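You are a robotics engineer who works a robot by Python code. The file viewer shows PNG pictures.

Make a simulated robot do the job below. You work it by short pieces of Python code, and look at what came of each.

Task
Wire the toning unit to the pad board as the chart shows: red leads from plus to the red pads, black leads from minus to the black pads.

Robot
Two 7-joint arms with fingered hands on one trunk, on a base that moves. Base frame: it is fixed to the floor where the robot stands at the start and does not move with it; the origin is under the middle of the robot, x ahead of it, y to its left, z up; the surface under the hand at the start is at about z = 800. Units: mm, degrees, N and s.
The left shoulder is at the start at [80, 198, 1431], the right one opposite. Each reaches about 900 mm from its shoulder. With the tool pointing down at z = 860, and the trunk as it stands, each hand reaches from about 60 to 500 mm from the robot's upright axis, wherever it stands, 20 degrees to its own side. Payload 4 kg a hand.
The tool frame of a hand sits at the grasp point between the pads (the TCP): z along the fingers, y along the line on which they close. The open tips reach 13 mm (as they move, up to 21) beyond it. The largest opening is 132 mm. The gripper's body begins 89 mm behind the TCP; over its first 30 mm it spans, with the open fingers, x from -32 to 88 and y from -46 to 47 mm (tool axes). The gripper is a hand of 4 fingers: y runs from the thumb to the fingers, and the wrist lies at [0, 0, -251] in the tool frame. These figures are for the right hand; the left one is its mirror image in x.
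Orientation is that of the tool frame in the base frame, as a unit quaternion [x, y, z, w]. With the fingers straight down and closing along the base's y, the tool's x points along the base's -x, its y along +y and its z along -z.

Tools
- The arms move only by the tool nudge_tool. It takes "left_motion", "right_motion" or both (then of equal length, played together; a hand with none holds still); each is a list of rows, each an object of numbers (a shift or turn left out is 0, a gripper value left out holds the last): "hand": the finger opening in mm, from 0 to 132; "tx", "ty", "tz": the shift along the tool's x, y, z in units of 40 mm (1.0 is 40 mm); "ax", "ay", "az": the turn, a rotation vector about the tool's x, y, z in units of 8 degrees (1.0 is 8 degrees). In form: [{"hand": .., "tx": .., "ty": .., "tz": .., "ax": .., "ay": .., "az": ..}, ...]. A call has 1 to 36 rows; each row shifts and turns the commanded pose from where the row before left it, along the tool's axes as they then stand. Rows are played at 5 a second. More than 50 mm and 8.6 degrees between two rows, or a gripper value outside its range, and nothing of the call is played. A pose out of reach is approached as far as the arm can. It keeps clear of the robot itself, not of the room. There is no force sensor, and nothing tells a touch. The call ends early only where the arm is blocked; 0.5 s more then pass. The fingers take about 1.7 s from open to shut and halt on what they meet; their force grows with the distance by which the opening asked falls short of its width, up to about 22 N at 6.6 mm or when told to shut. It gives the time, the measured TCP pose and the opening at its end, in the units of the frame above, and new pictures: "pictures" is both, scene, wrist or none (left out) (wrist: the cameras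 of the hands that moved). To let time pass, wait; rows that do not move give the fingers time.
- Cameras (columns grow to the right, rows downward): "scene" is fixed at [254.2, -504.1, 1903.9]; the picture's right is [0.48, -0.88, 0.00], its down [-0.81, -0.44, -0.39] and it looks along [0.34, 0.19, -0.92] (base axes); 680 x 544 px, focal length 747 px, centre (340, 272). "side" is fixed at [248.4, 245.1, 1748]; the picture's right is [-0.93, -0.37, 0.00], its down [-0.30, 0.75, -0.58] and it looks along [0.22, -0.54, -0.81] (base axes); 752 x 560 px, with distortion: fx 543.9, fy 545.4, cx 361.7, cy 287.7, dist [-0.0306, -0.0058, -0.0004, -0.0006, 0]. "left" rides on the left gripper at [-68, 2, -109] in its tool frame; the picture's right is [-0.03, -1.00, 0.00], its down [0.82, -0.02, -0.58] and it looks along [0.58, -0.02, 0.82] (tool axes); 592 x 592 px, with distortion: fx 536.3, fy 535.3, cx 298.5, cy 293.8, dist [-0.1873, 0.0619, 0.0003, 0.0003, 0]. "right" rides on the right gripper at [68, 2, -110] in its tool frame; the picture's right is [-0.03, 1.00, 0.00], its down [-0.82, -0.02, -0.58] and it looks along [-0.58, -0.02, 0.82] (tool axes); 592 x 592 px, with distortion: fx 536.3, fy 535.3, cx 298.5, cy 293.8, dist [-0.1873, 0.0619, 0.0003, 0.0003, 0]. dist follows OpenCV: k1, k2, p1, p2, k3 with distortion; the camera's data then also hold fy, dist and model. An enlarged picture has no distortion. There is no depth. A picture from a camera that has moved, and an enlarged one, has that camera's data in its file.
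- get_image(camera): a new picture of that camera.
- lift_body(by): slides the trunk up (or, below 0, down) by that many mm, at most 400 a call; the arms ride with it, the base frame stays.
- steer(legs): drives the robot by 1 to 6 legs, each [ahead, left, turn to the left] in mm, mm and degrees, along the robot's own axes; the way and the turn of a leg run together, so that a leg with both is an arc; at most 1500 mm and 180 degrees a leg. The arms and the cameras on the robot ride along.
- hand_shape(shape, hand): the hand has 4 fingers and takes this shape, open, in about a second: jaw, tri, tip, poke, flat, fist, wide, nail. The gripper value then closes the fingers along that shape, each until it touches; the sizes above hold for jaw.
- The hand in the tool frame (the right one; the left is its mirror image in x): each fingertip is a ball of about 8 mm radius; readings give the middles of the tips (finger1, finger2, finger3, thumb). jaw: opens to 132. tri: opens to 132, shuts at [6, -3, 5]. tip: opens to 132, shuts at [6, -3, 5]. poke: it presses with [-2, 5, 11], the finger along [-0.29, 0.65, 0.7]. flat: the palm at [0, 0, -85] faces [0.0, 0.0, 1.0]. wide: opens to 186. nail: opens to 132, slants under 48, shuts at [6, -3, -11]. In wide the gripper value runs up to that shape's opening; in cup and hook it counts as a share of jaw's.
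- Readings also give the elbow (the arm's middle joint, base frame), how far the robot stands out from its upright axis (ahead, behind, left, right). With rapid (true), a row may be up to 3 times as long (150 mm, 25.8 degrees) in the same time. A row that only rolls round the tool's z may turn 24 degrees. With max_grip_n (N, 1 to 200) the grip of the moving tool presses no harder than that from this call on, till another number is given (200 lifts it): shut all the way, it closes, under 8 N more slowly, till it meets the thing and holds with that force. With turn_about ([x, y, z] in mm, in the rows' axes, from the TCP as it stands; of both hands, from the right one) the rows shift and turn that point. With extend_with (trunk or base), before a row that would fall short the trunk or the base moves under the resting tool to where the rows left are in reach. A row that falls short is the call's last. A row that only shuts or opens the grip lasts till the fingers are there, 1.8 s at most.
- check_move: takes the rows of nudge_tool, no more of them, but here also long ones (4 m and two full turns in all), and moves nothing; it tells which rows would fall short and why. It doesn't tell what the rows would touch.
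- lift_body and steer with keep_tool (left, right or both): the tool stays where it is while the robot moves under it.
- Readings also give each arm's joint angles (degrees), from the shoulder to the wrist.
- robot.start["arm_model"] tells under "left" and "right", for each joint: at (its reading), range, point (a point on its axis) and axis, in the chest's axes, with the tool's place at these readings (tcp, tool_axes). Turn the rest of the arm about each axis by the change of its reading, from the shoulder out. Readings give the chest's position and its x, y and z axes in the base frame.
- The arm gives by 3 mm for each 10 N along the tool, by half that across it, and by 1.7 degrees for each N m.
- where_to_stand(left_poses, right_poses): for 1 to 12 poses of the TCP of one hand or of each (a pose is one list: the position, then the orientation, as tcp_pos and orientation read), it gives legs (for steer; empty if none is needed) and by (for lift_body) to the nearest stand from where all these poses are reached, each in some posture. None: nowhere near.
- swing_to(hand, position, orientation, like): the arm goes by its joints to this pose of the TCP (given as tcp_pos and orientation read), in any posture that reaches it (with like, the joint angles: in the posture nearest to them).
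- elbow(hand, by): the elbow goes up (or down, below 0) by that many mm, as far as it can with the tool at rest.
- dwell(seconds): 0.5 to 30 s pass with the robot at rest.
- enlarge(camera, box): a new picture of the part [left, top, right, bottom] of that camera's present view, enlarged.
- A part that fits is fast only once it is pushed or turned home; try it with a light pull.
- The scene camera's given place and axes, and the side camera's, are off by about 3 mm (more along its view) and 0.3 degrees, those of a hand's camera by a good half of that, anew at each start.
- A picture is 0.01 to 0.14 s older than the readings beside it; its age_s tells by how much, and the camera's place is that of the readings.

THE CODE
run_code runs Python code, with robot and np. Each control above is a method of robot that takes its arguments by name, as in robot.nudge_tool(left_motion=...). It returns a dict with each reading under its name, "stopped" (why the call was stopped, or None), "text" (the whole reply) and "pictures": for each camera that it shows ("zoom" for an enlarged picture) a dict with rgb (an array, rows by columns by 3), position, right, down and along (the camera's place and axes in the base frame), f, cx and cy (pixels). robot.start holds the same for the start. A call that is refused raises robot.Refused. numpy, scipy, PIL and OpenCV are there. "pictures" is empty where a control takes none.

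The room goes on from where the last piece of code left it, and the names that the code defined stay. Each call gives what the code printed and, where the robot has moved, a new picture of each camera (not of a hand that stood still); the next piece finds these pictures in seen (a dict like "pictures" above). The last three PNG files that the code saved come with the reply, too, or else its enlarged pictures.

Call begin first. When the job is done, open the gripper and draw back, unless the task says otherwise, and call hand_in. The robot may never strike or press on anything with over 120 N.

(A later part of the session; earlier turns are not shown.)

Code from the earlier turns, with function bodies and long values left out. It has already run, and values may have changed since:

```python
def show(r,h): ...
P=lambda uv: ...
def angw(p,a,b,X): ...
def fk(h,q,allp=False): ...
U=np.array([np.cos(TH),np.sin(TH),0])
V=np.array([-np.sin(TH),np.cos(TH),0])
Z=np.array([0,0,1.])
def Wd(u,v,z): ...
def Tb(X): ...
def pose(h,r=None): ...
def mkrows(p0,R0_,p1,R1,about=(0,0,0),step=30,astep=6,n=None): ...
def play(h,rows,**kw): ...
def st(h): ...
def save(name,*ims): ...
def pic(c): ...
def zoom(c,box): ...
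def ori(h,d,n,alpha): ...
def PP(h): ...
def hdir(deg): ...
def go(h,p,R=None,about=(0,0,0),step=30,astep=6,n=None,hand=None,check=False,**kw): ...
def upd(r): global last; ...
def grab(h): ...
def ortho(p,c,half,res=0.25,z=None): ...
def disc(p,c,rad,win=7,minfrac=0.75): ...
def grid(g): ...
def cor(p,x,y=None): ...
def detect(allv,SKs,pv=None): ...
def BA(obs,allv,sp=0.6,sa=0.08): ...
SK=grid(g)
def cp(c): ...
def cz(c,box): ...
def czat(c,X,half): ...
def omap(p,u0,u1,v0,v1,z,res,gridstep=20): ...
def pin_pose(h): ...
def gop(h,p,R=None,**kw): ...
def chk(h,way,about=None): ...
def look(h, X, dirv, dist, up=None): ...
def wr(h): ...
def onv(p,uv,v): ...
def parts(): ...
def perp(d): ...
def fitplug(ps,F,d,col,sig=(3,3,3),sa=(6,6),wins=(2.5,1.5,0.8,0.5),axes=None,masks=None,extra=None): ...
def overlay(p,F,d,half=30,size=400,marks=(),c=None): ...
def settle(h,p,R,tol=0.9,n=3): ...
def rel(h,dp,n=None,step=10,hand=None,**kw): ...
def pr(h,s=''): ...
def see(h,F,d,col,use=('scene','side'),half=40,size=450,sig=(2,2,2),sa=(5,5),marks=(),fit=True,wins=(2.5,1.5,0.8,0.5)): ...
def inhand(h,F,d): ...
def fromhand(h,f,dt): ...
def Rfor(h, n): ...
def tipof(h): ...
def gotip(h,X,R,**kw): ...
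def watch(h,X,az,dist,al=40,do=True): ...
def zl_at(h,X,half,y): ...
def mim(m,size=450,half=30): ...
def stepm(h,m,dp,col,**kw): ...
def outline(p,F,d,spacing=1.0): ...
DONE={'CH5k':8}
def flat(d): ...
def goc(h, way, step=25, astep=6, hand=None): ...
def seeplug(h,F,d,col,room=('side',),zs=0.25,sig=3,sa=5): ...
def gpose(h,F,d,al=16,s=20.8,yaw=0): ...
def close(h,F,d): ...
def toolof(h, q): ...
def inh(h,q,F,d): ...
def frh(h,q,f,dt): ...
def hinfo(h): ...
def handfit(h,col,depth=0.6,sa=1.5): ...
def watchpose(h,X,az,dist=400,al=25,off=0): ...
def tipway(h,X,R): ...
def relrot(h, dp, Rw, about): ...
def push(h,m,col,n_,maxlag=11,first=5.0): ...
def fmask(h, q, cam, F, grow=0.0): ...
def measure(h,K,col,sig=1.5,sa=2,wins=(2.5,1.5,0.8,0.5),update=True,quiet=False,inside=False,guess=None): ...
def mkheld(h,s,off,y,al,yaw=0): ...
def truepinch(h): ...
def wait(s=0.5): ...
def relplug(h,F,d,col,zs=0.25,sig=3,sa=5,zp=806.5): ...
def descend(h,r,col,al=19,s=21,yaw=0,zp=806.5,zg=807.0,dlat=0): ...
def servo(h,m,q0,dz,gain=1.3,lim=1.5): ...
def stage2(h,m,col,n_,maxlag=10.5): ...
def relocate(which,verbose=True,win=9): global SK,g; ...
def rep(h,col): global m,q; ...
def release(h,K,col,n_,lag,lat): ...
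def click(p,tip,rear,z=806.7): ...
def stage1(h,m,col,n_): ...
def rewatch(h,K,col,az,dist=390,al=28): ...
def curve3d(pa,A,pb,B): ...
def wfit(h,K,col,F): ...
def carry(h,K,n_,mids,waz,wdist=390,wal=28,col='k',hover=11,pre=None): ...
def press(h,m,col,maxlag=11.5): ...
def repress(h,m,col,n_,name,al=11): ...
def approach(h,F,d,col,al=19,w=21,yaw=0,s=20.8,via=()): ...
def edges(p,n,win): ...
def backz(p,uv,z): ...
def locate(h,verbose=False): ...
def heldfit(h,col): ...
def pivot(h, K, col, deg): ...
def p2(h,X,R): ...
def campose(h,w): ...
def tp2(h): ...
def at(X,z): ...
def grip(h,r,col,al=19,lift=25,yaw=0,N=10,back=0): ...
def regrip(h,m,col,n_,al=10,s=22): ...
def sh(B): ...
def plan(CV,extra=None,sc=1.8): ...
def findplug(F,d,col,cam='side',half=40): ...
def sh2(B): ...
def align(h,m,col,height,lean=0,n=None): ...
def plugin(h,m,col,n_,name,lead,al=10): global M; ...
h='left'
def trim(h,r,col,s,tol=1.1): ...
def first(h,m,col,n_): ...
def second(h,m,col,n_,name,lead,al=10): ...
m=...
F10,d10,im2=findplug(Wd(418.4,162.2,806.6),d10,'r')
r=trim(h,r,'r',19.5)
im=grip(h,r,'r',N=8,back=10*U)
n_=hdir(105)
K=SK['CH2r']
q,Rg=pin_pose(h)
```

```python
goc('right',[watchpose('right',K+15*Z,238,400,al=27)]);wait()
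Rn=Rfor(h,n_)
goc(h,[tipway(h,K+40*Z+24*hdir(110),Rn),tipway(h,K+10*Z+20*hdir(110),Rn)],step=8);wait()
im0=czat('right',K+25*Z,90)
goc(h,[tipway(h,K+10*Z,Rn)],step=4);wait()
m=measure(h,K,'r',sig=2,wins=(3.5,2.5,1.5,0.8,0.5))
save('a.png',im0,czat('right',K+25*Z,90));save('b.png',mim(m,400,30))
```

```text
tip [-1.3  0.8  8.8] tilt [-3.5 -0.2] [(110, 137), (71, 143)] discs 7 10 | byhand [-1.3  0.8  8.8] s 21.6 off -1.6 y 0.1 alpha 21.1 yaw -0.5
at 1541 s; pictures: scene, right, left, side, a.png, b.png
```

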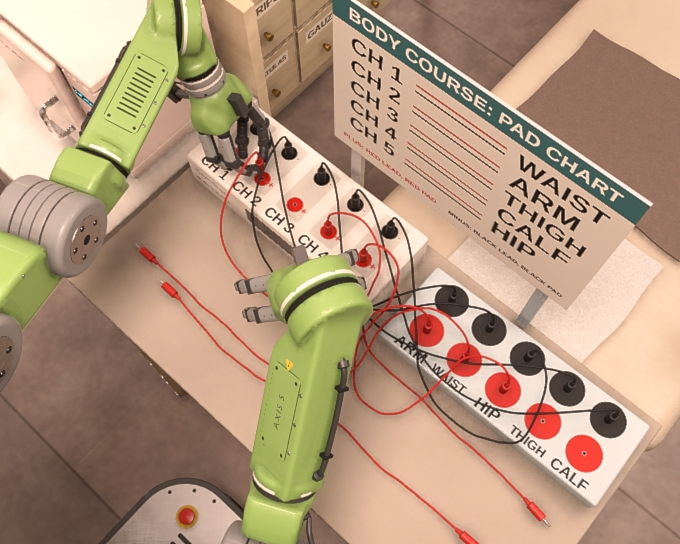

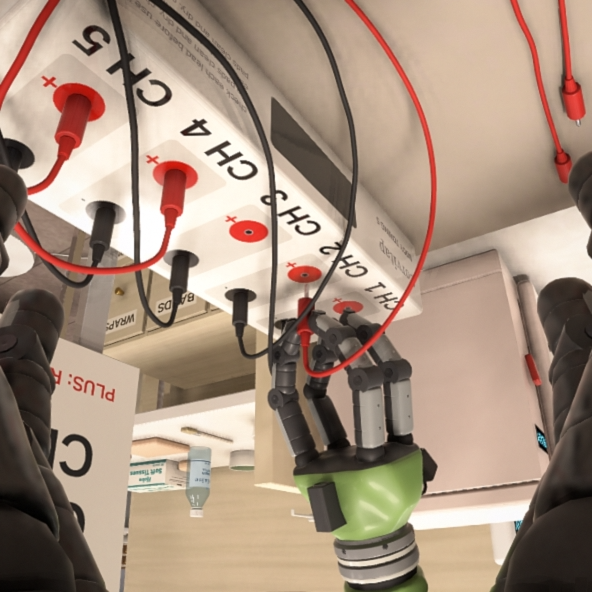

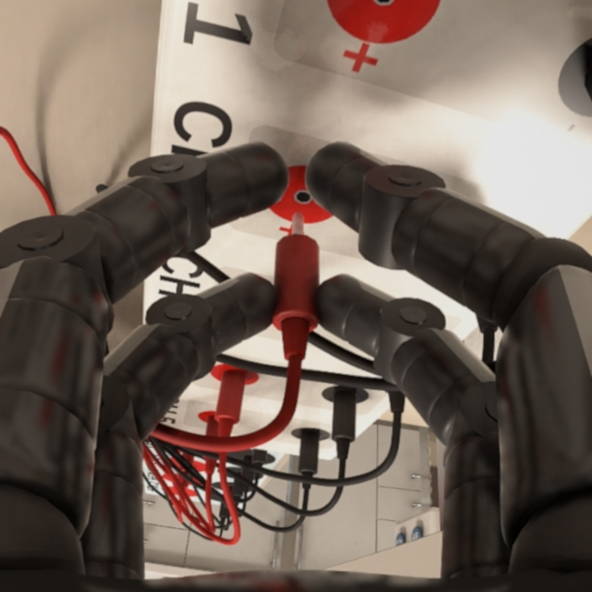

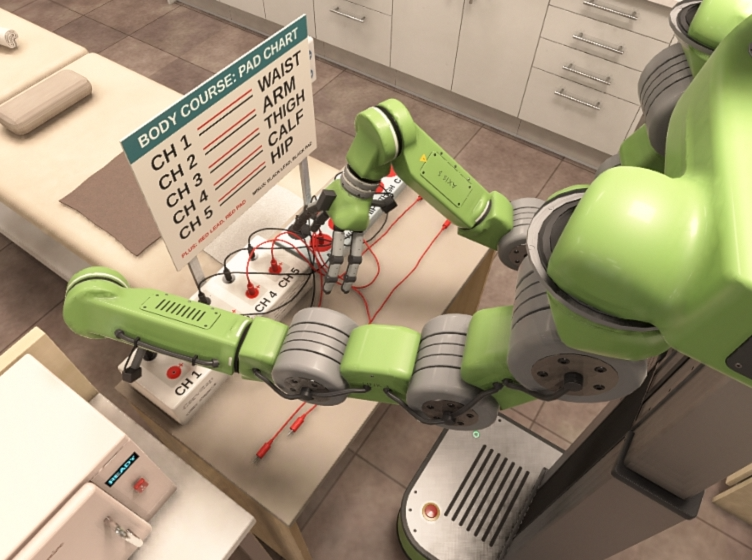

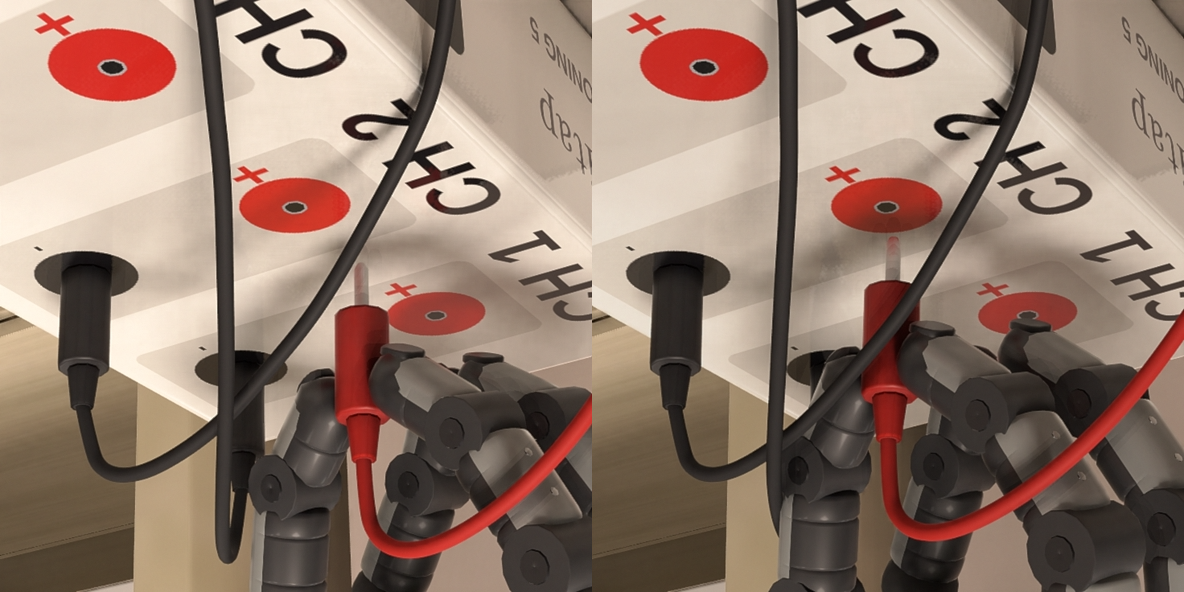

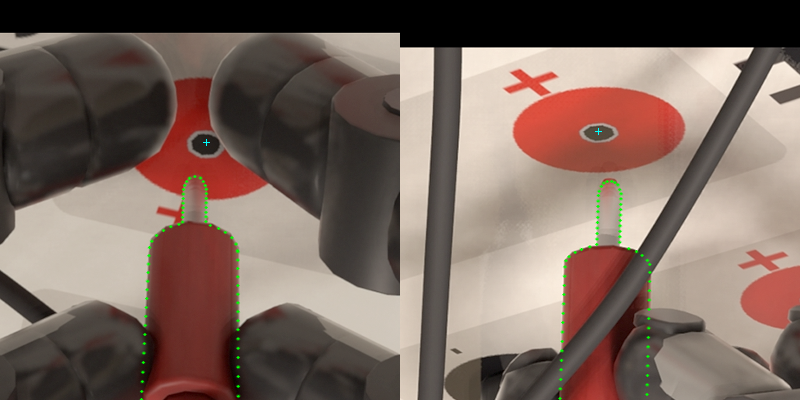

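```python
m=plugin(h,m,'r',n_,'CH2r',10,al=13)
```

```text
tip [-0.9  0.1  3.2] tilt [0.6 0.2] [(106, 137), (72, 141)] discs 7 9 | byhand [-0.9  0.1  3.2] s 21.6 off -1.6 y 0.3 alpha 21.1 yaw -1.0
  tip [ 0.1 -0.6  1.9] tilt [0.5 0. ] [(103, 137), (78, 142)] discs 7 9 | byhand [ 0.1 -0.6  1.9] s 21.4 off -1.5 y 0.3 alpha 21.0 yaw -0.9
  s1 depth -2.0 lag 1.0 [ 0.6 -0.1];  s1 depth -3.6 lag 2.4 [-0.5  0.1];  s1 depth -6.9 lag 2.1 [ 0.9 -0.4];  s1 depth -8.1 lag 2.9 [ 0.1 -0. ];
  tip [ 0.1 -0.  -7.2] tilt [ 0.4 -0.2] [(58, 107), (54, 108)] discs 7 8 | byhand [ 0.2 -0.1 -8.1] s 21.4 off -1.5 y 0.3 alpha 21.0 yaw -0.9
  regrip: tilt free [ 3.4 -0. ] gripped [2.6 0.9] now [2.  0.7] depth -4.4 [(65, 107), (90, 119)]
  lag/hand/depth/tilt 1.8/-5.6/-5.1/2.2 2.9/-7.5/-6.9/0.9 4.7/-8.8/-7.8/2.1 5.6/-9.8/-8.6/1.5 6.5/-10.9/-9.3/1.5 4.8/-14.2/-13.0/0.1 6.5/-14.5/-13.1/0.3 8.1/-14.5/-13.1/0.2 9.4/-14.8/-13.2/0.1
  tip [  0.    0.  -13.2] tilt [0.1 0.1] [(68, 100), (65, 101)] discs 10 9 | byhand [-7.  20.2 -0.8] s 22.0 off -0.0 y 0.0 alpha 13.0 yaw 0.0
  unit moved [0.01, -0.02, 0.0] n 21 rms 0.03
at 1572 s; pictures: scene, left, side, a.png
```

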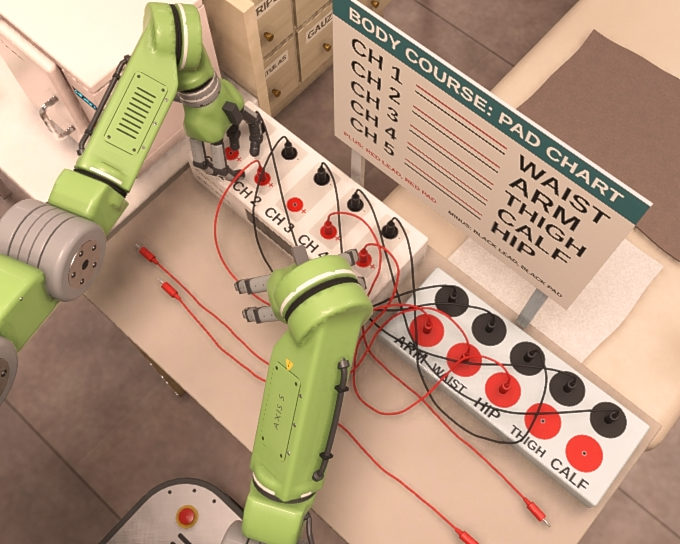

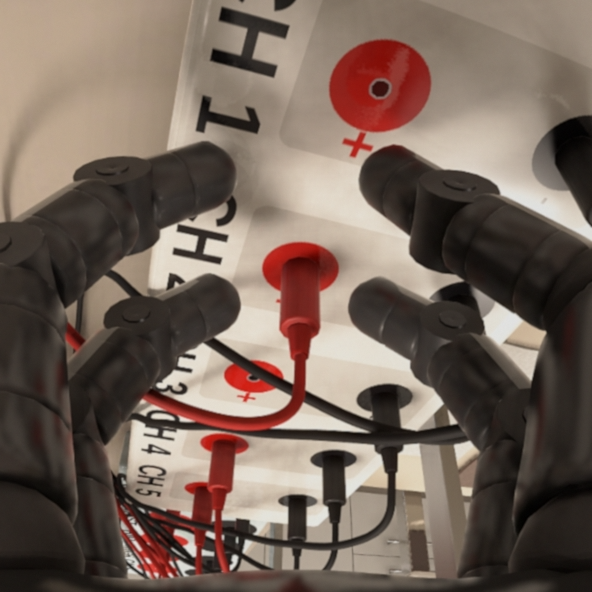

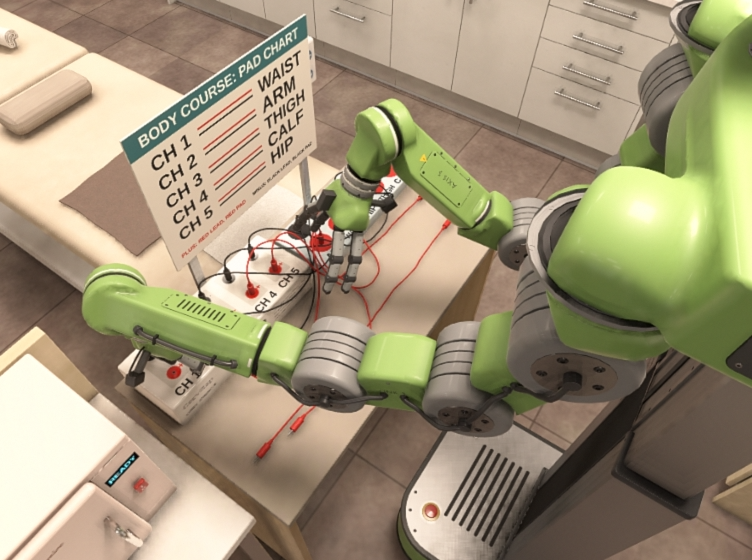

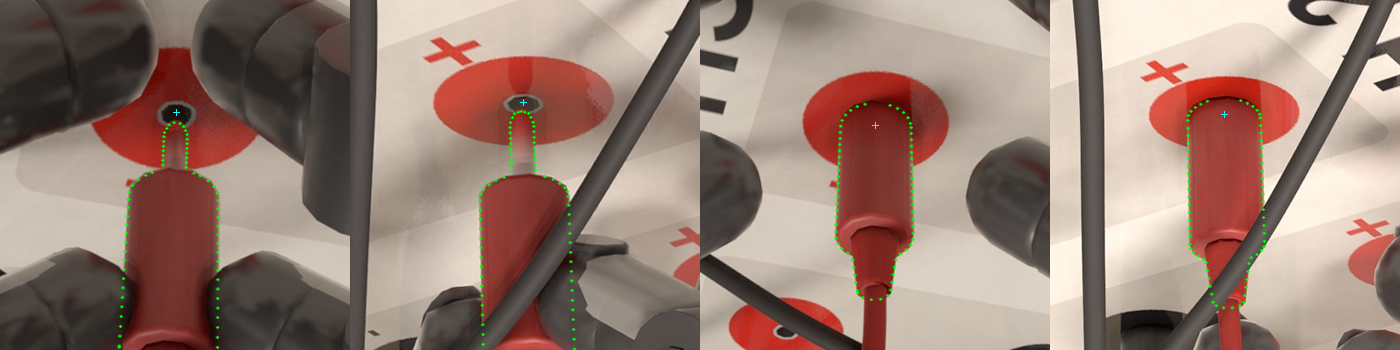

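```python
rel(h,15*n_+25*Z,step=10);rel(h,5*n_+45*Z,step=20)
goc('right',[(Wd(560,-450,1000),ori('right',-Z,hdir(210),25))],hand=132)
goc('left',[(Wd(610,100,985),ori('left',-Z,hdir(120),5))]);wait()
ps=cp('scene')
save('a.png',omap(czat('scene',Wd(600,-30,830),170),420,800,-300,180,820,0.6,20))
```

```text
at 1580 s; pictures: scene, right, left, side, a.png
```

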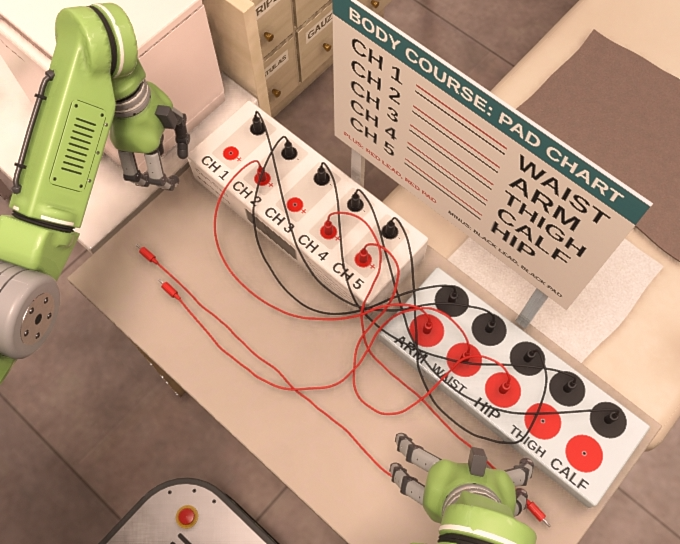

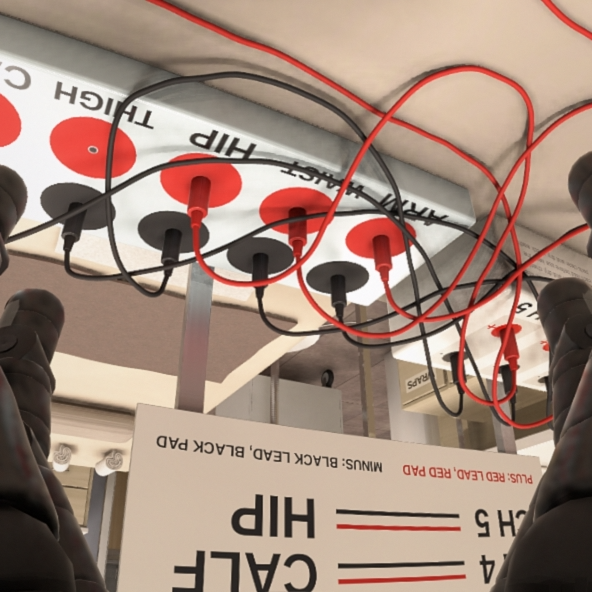

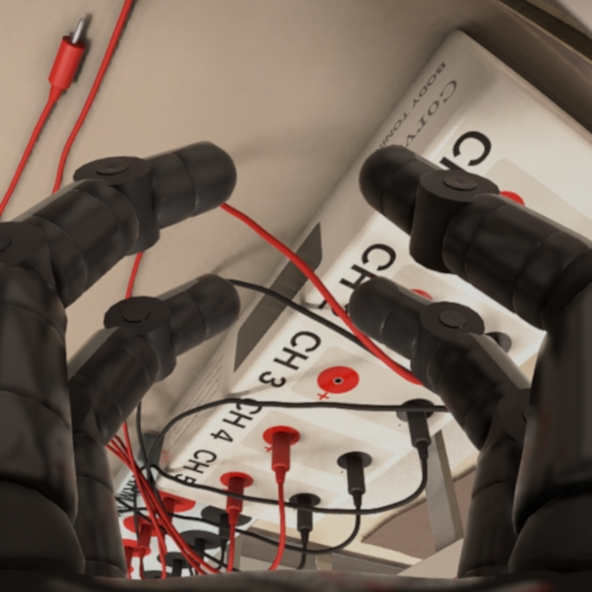

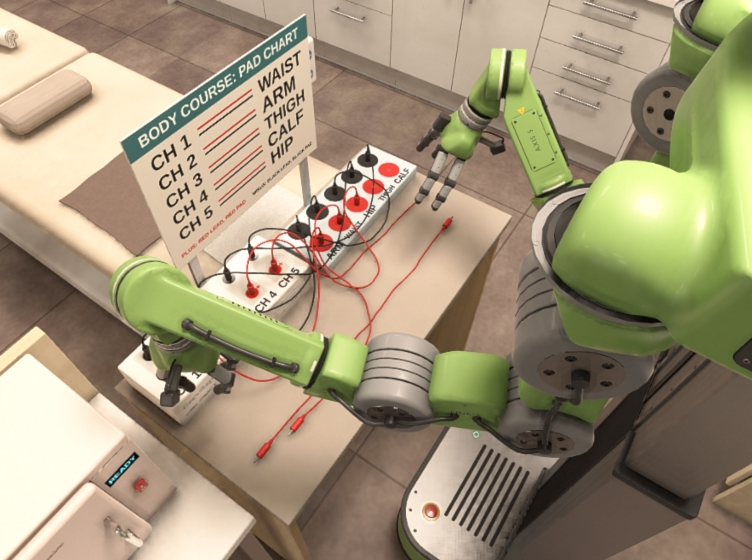

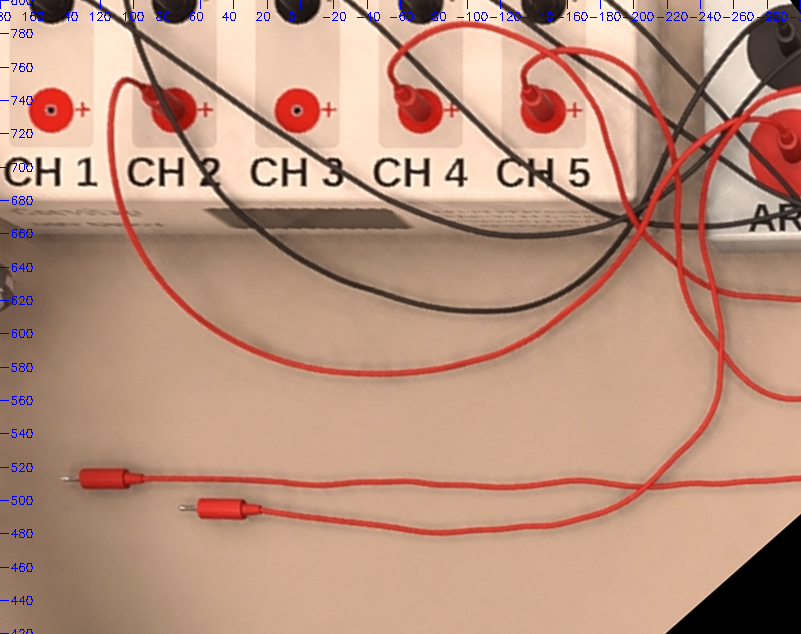

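```python
n_=hdir(157);K=SK['CH3r']
F,d,im2=findplug(Wd(516,137,806.7),V,'r')
r=approach(h,F,d,'r',s=20)
r=descend(h,r,'r',s=20);r=trim(h,r,'r',20)
im=grip(h,r,'r',N=8)
q,Rg=pin_pose(h)
goc(h,[(Wd(530,90,885),Rg),(Wd(590,30,955),Rfor(h,hdir(120))),(Wd(640,0,985),Rfor(h,hdir(145))),tipway(h,K+65*Z+25*n_,Rfor(h,n_))],step=20,astep=5)
goc('right',[watchpose('right',K+15*Z,212,400,al=25)],hand=132);wait()
im0=czat('right',K+15*Z,100)
goc(h,[tipway(h,K+52*Z,Rfor(h,n_)),tipway(h,K+25*Z,Rfor(h,n_)),tipway(h,K+12*Z,Rfor(h,n_))],step=8);wait()
m=measure(h,K,'r',sig=2,wins=(3.5,2.5,1.5,0.8,0.5))
save('a.png',im,im0,mim(m,400,30))
```

```text
found [515.1 136.4 806.6] az 90.3 [(118, 146)]
  plug [514.1 136.4 806.4] az 89.9 s 22.7 lat -2.7 h 37.2 [(130, 137)]
  plug [514.8 137.7 806.5] az 89.9 s 20.4 lat 1.0 h 16.9 [(130, 138)]
  plug [514.4 138.4 806.6] az 90.1 s 20.4 lat -0.3 h 7.4 [(128, 136)]
  held s 20.3 off -2.6 y 0.9 alpha 20.4 yaw -1.0 [(114, 137)] [[18.1, 12.7, 4.3], [17.4, -11.2, 4.5]]
  tip [-1.6  1.3 14.1] tilt [-0.7  0.1] [(92, 138), (72, 142)] discs 1 8 | byhand [-1.6  1.3 14.1] s 19.8 off -1.5 y 0.9 alpha 21.1 yaw -0.9
at 1609 s; pictures: scene, right, left, side, a.png
```

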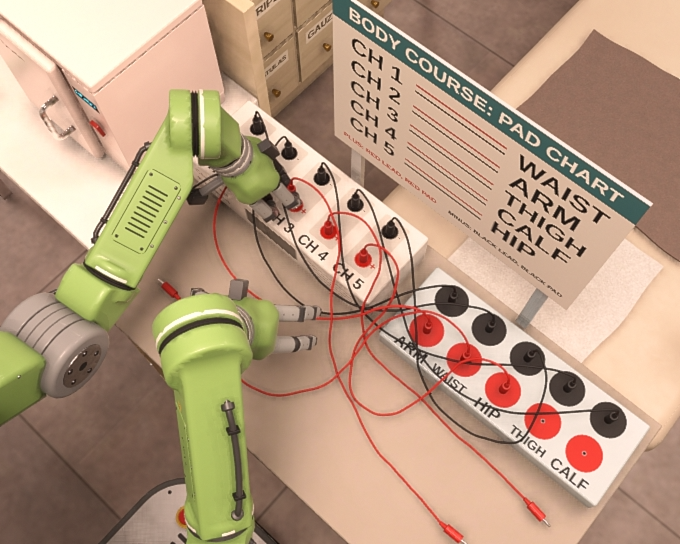

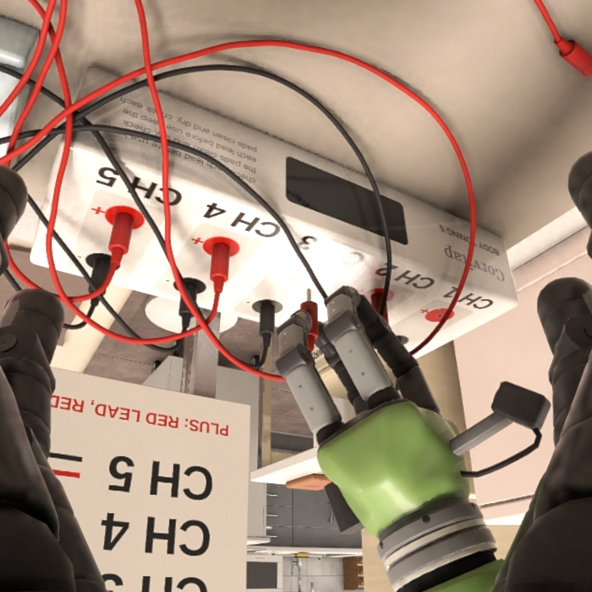

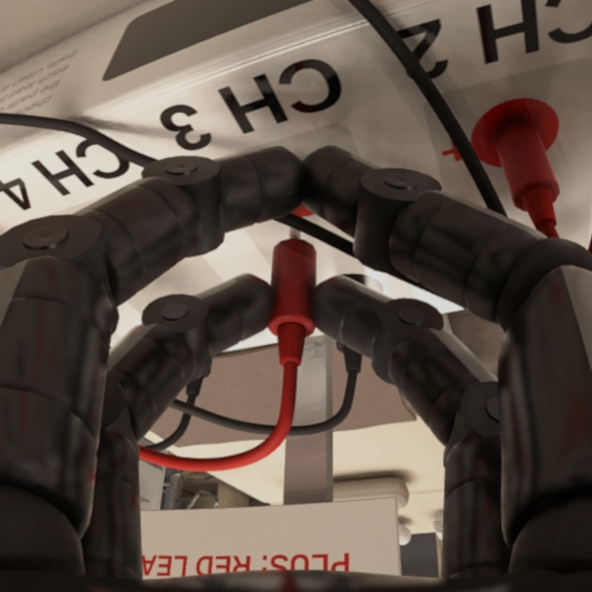

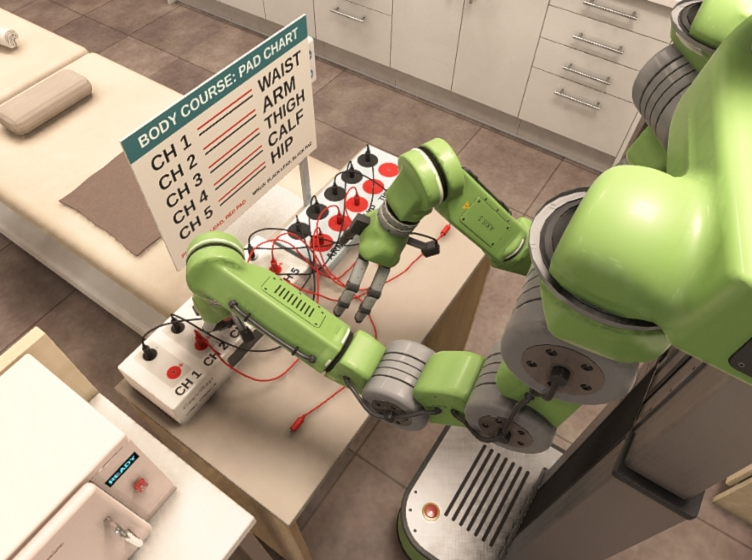

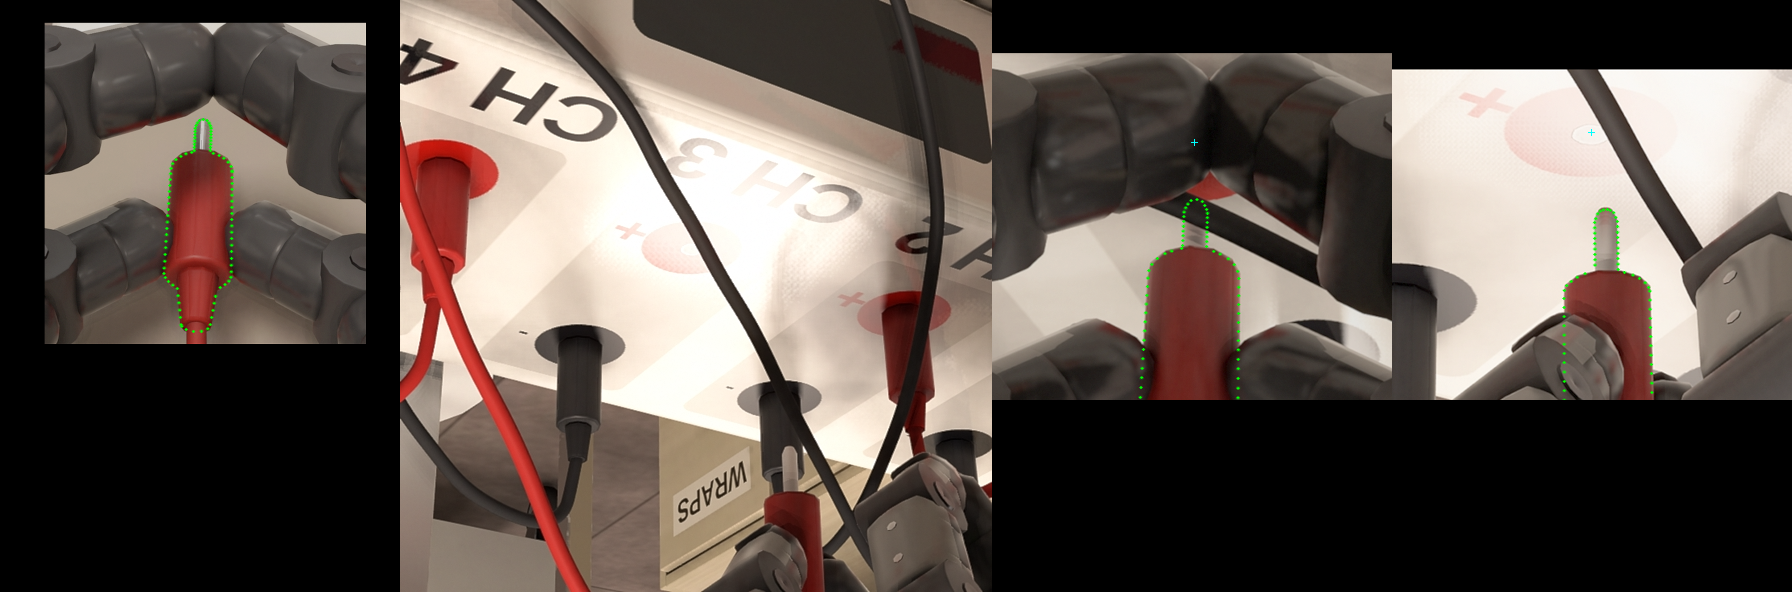

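```python
for i in range(3):
    m=align(h,m,'r',2.8)
    if np.linalg.norm(m['e'][:2])<0.7: break
im0=mim(m,350,25)
m=rewatch(h,K,'r',236,400,27)
save('a.png',im0,mim(m,350,25))
```

```text
tip [0.4 0.5 2.5] tilt [-0.9  0.1] [(93, 136), (74, 142)] discs 1 7 | byhand [0.4 0.5 2.5] s 19.9 off -1.7 y 0.9 alpha 21.3 yaw -0.9
  tip [0.5 0.2 2.5] tilt [-1.   0.3] [(96, 136), (65, 143)] discs 1 9 | byhand [0.5 0.2 2.5] s 19.9 off -1.7 y 0.9 alpha 21.5 yaw -0.9
at 1615 s; pictures: scene, right, left, side, a.png
```

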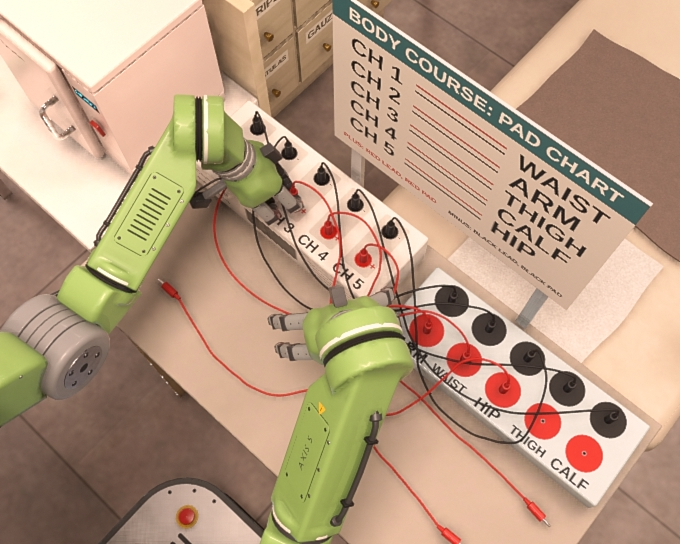

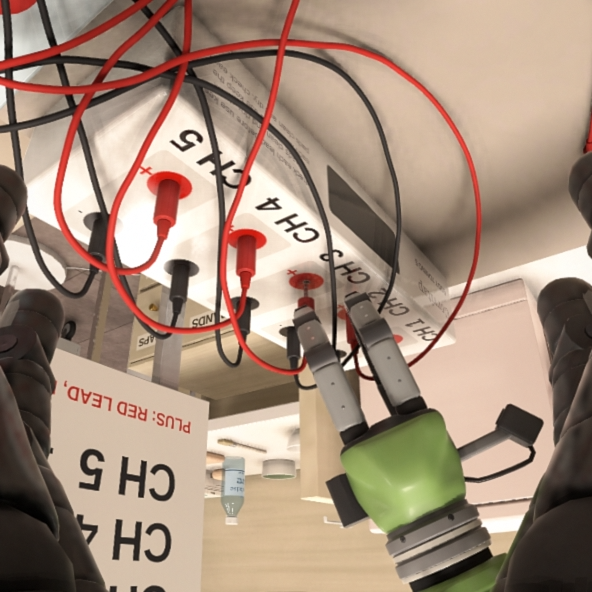

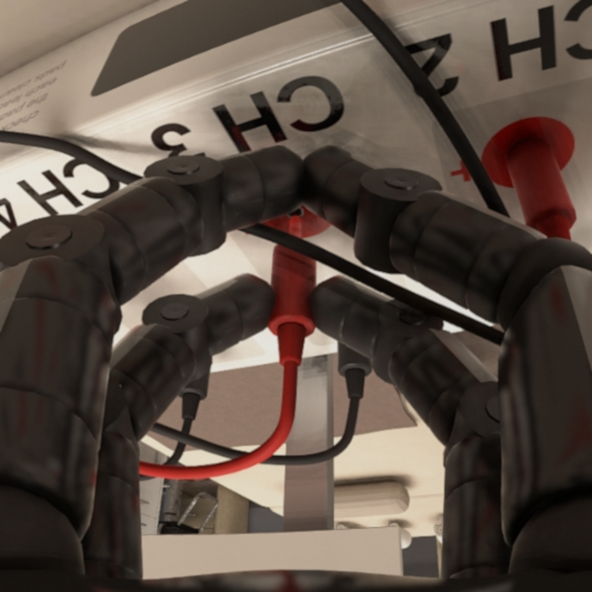

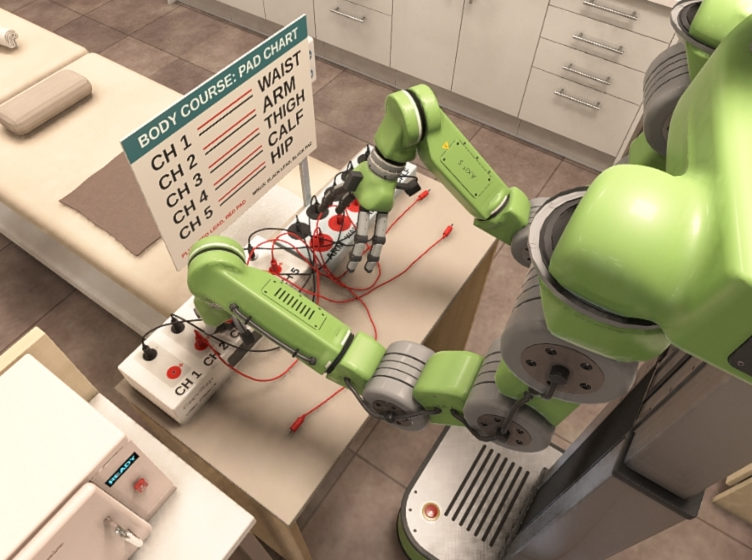

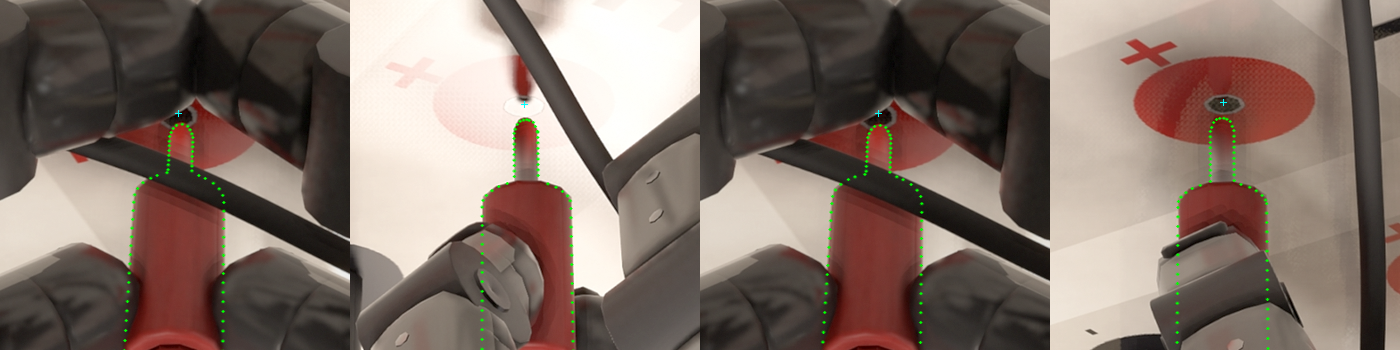

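```python
m=stage1(h,m,'r',n_)
m,im1=second(h,m,'r',n_,'CH3r',6,al=11);save('a.png',im1)
```

```text
s1 depth -2.6 lag 0.4 [-0.6  0.1];  s1 depth -4.6 lag 1.4 [ 0.4 -0.1];  s1 depth -7.4 lag 1.6 [-0.5 -0.4];
  tip [-0.   0.1 -6.6] tilt [0.5 1. ] [(65, 109), (35, 111)] discs 3 7 | byhand [-0.4 -0.3 -7.4] s 19.9 off -1.7 y 0.9 alpha 21.5 yaw -0.9
  regrip: tilt free [0.5 0.3] gripped [ 0.2 -0.7] now [ 0.2 -0.7] depth -6.7 [(62, 100), (49, 113)]
  lag/hand/depth/tilt 2.7/-7.0/-6.6/0.4 4.6/-8.1/-7.3/1.1 5.5/-9.2/-8.1/0.6 6.6/-10.1/-8.7/0.9 7.5/-10.7/-9.3/1.0 6.3/-13.6/-12.1/1.2 6.4/-15.1/-13.4/1.0 7.7/-15.4/-13.4/0.7 8.9/-15.8/-13.4/0.5 10.1/-16.2/-13.4/0.5
  tip [  0.    0.  -13.2] tilt [0.1 0. ] [(78, 100), (80, 101)] discs 5 9 | byhand [-20.7   8.5  -2.2] s 22.0 off 0.0 y 0.0 alpha 11.0 yaw 0.0
  unit moved [-0.0, 0.01, 0.0] n 17 rms 0.02
at 1641 s; pictures: scene, left, side, a.png
```

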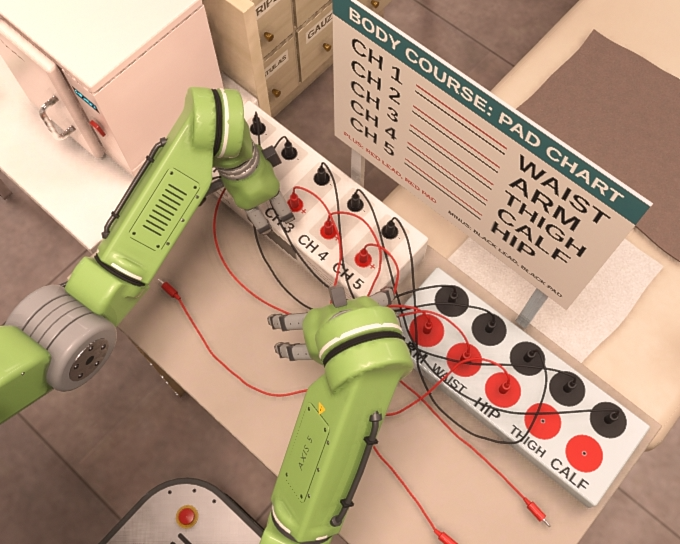

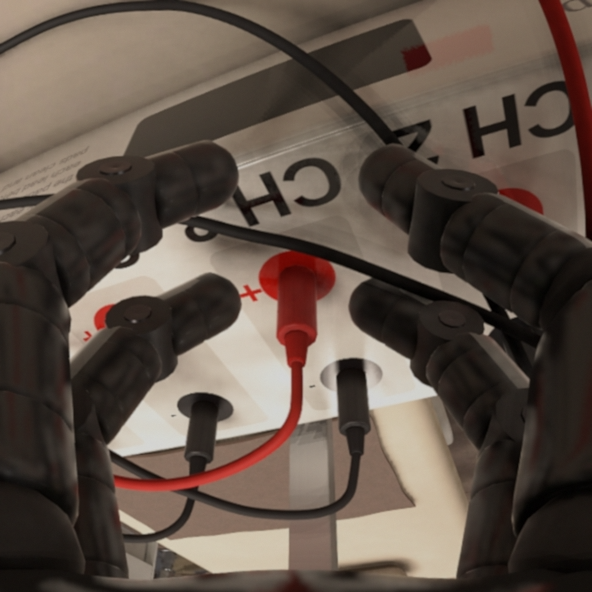

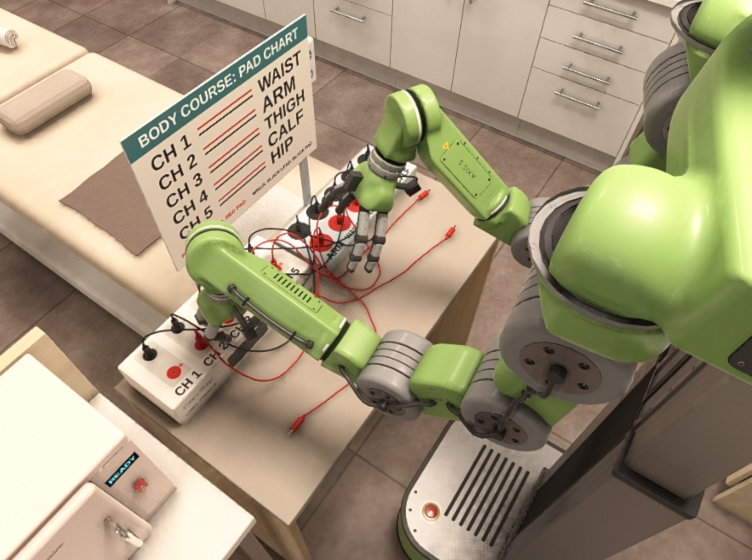

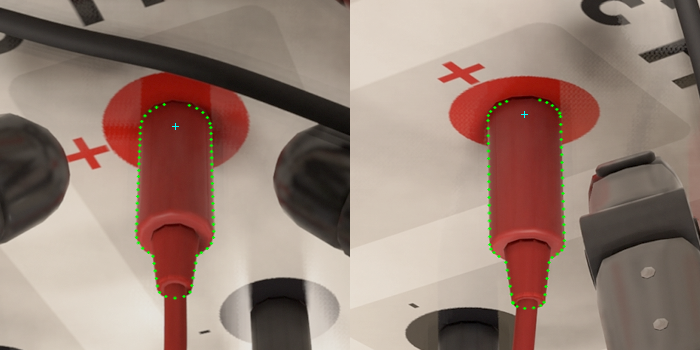

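```python
rel(h,50*Z,step=12);rel(h,30*n_+20*Z,step=20)
goc('left',[(Wd(600,20,1000),ori('left',-Z,hdir(150),22))])
h='right'
goc('right',[(Wd(590,-420,1000),ori('right',-Z,hdir(215),22)),(Wd(600,-600,980),ori('right',-Z,hdir(215),22))],hand=132);wait()
y,u_=locate('right');pa=zl_at('right',SK['THIGHr']+25*Z,120,y);pb=czat('side',SK['THIGHr']+25*Z,45)
pc=czat('side',Wd(540,-540,806),70)
save('a.png',pa,pb);save('b.png',omap(pc,440,680,-650,-380,806,0.4,20))
```

```text
at 1649 s; pictures: scene, right, left, side, a.png, b.png
```

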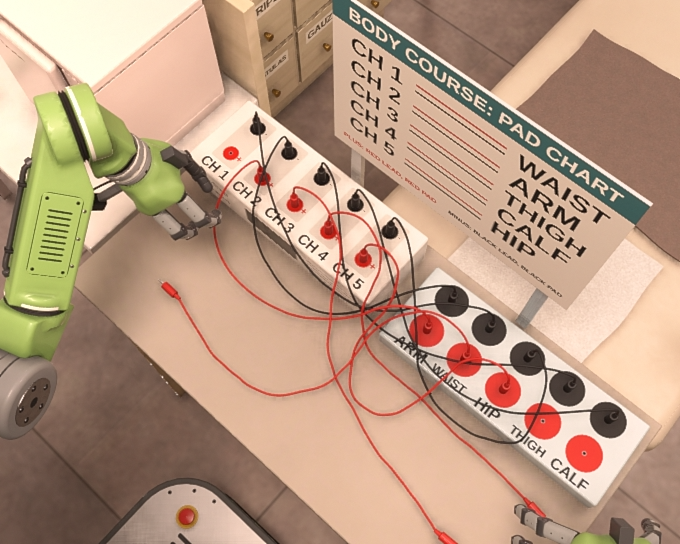

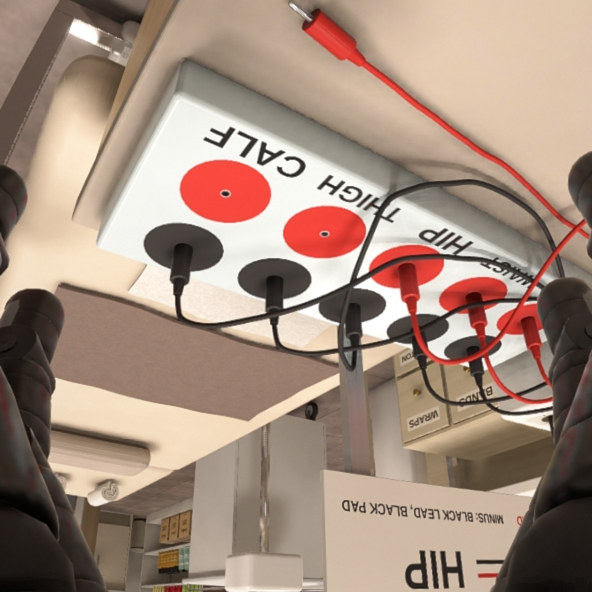

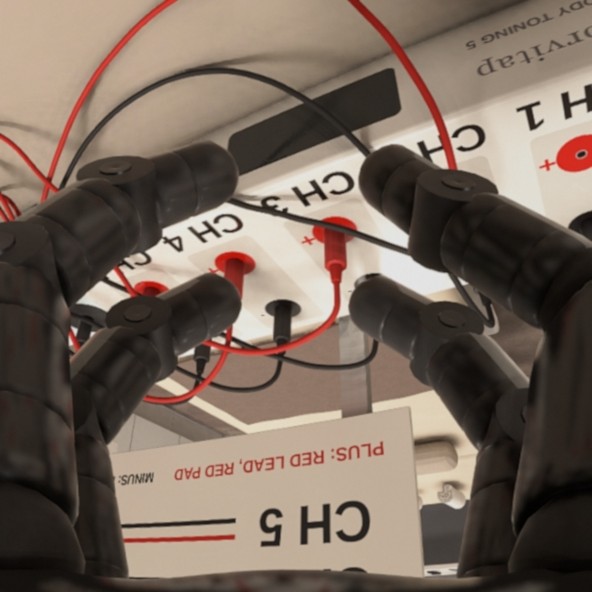

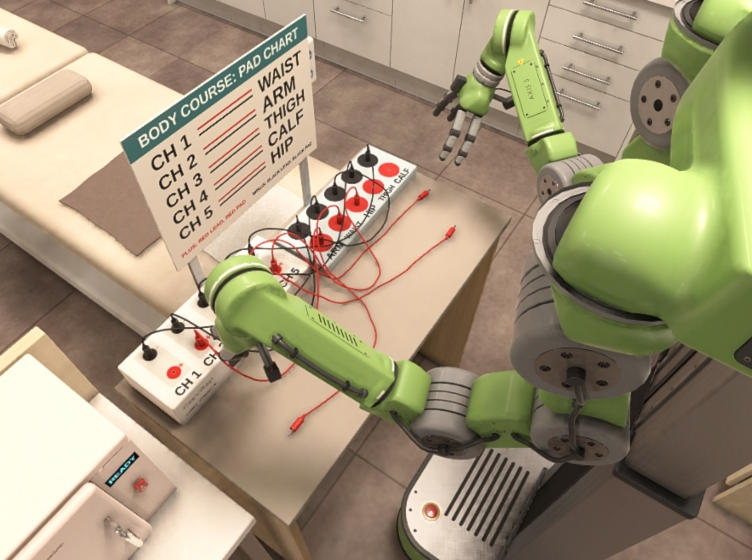

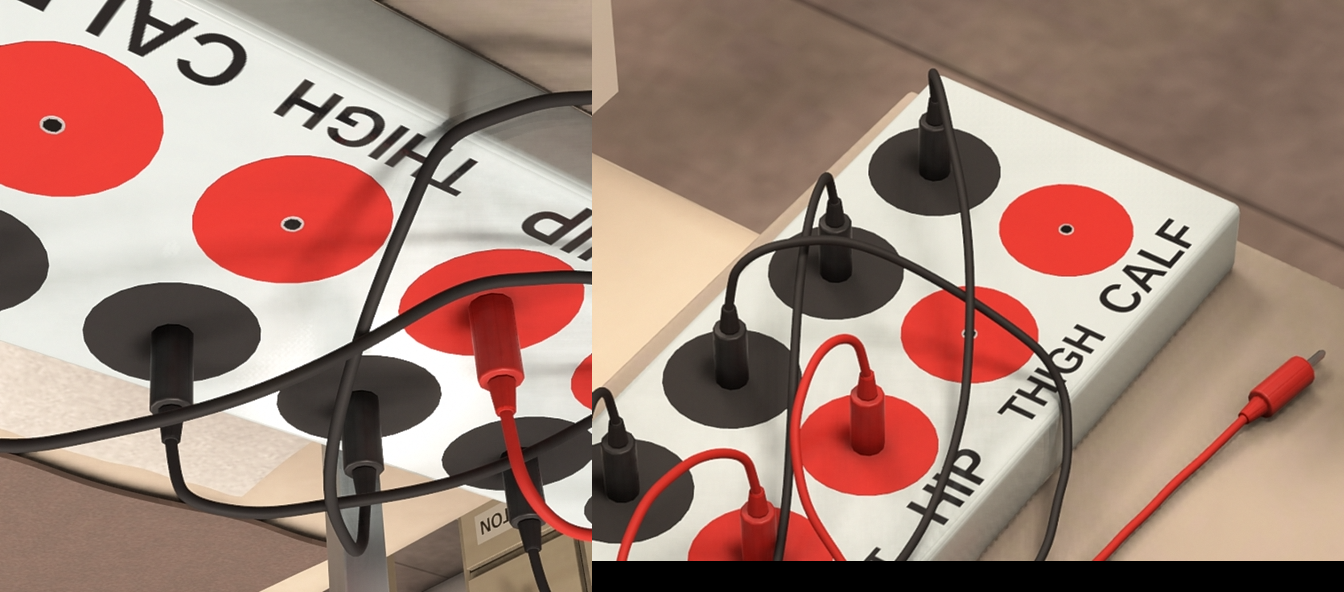

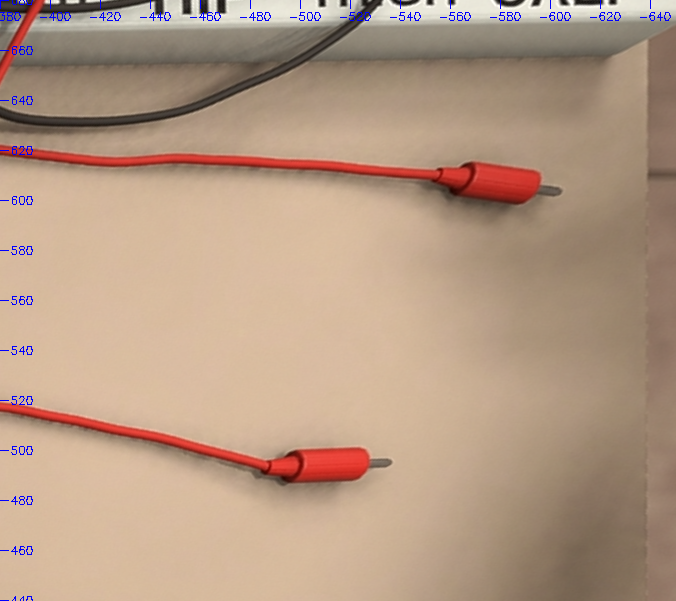

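```python
K=SK['THIGHr']
c8=curve3d(pa,[(440,150),(410,210),(385,270),(360,340),(340,410),(330,480)],pb,sh2([(1066,440),(1062,390),(1045,350),(1010,318),(965,292),(910,265),(860,247),(810,240),(760,248)]))
c4=curve3d(pa,[(100,430),(200,405),(300,372),(380,332),(440,297),(520,279)],pb,sh2([(950,130),(964,190),(970,260),(970,330),(964,400),(950,460),(925,520)]))
print((c8[:,:3]-Tb(K)).round(0),(c4[:,:3]-Tb(K)).round(0))
F,d,im2=findplug(Wd(495,-524,806.7),hdir(-88),'r')
r=approach(h,F,d,'r',s=20,via=[(Wd(600,-560,965),ori(h,-Z,hdir(245),5))])
r=descend(h,r,'r',s=20);r=trim(h,r,'r',20)
im=grip(h,r,'r',N=8)
save('a.png',im2,im,cp(h))
```

```text
[[-48.   9.   6.]
 [-38.   7.  18.]
 [-25.   9.  27.]
 [ -7.  14.  36.]
 [ 11.  22.  45.]
 [ 31.  33.  53.]] [[ 34. -36.  58.]
 [ 16. -18.  54.]
 [  1.   1.  46.]
 [-11.  18.  35.]
 [-20.  32.  23.]
 [-30.  51.  17.]]
  found [ 494.4 -522.1  806.7] az -88.0 [(128, 132)]
  plug [ 494.5 -519.5  806.5] az -87.8 s 21.2 lat -1.7 h 40.0 [(132, 138)]
  plug [ 495.7 -518.5  806.2] az -88.0 s 17.9 lat 0.1 h 15.4 [(131, 136)]
  plug [ 494.8 -519.2  806.3] az -88.0 s 20.8 lat -0.3 h 7.4 [(130, 135)]
  held s 21.1 off -2.7 y -0.8 alpha 20.2 yaw 0.8 [(118, 136)] [[-18.3, 11.7, 5.0], [-17.7, -12.2, 5.5]]
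at 1664 s; pictures: scene, right, side, a.png
```

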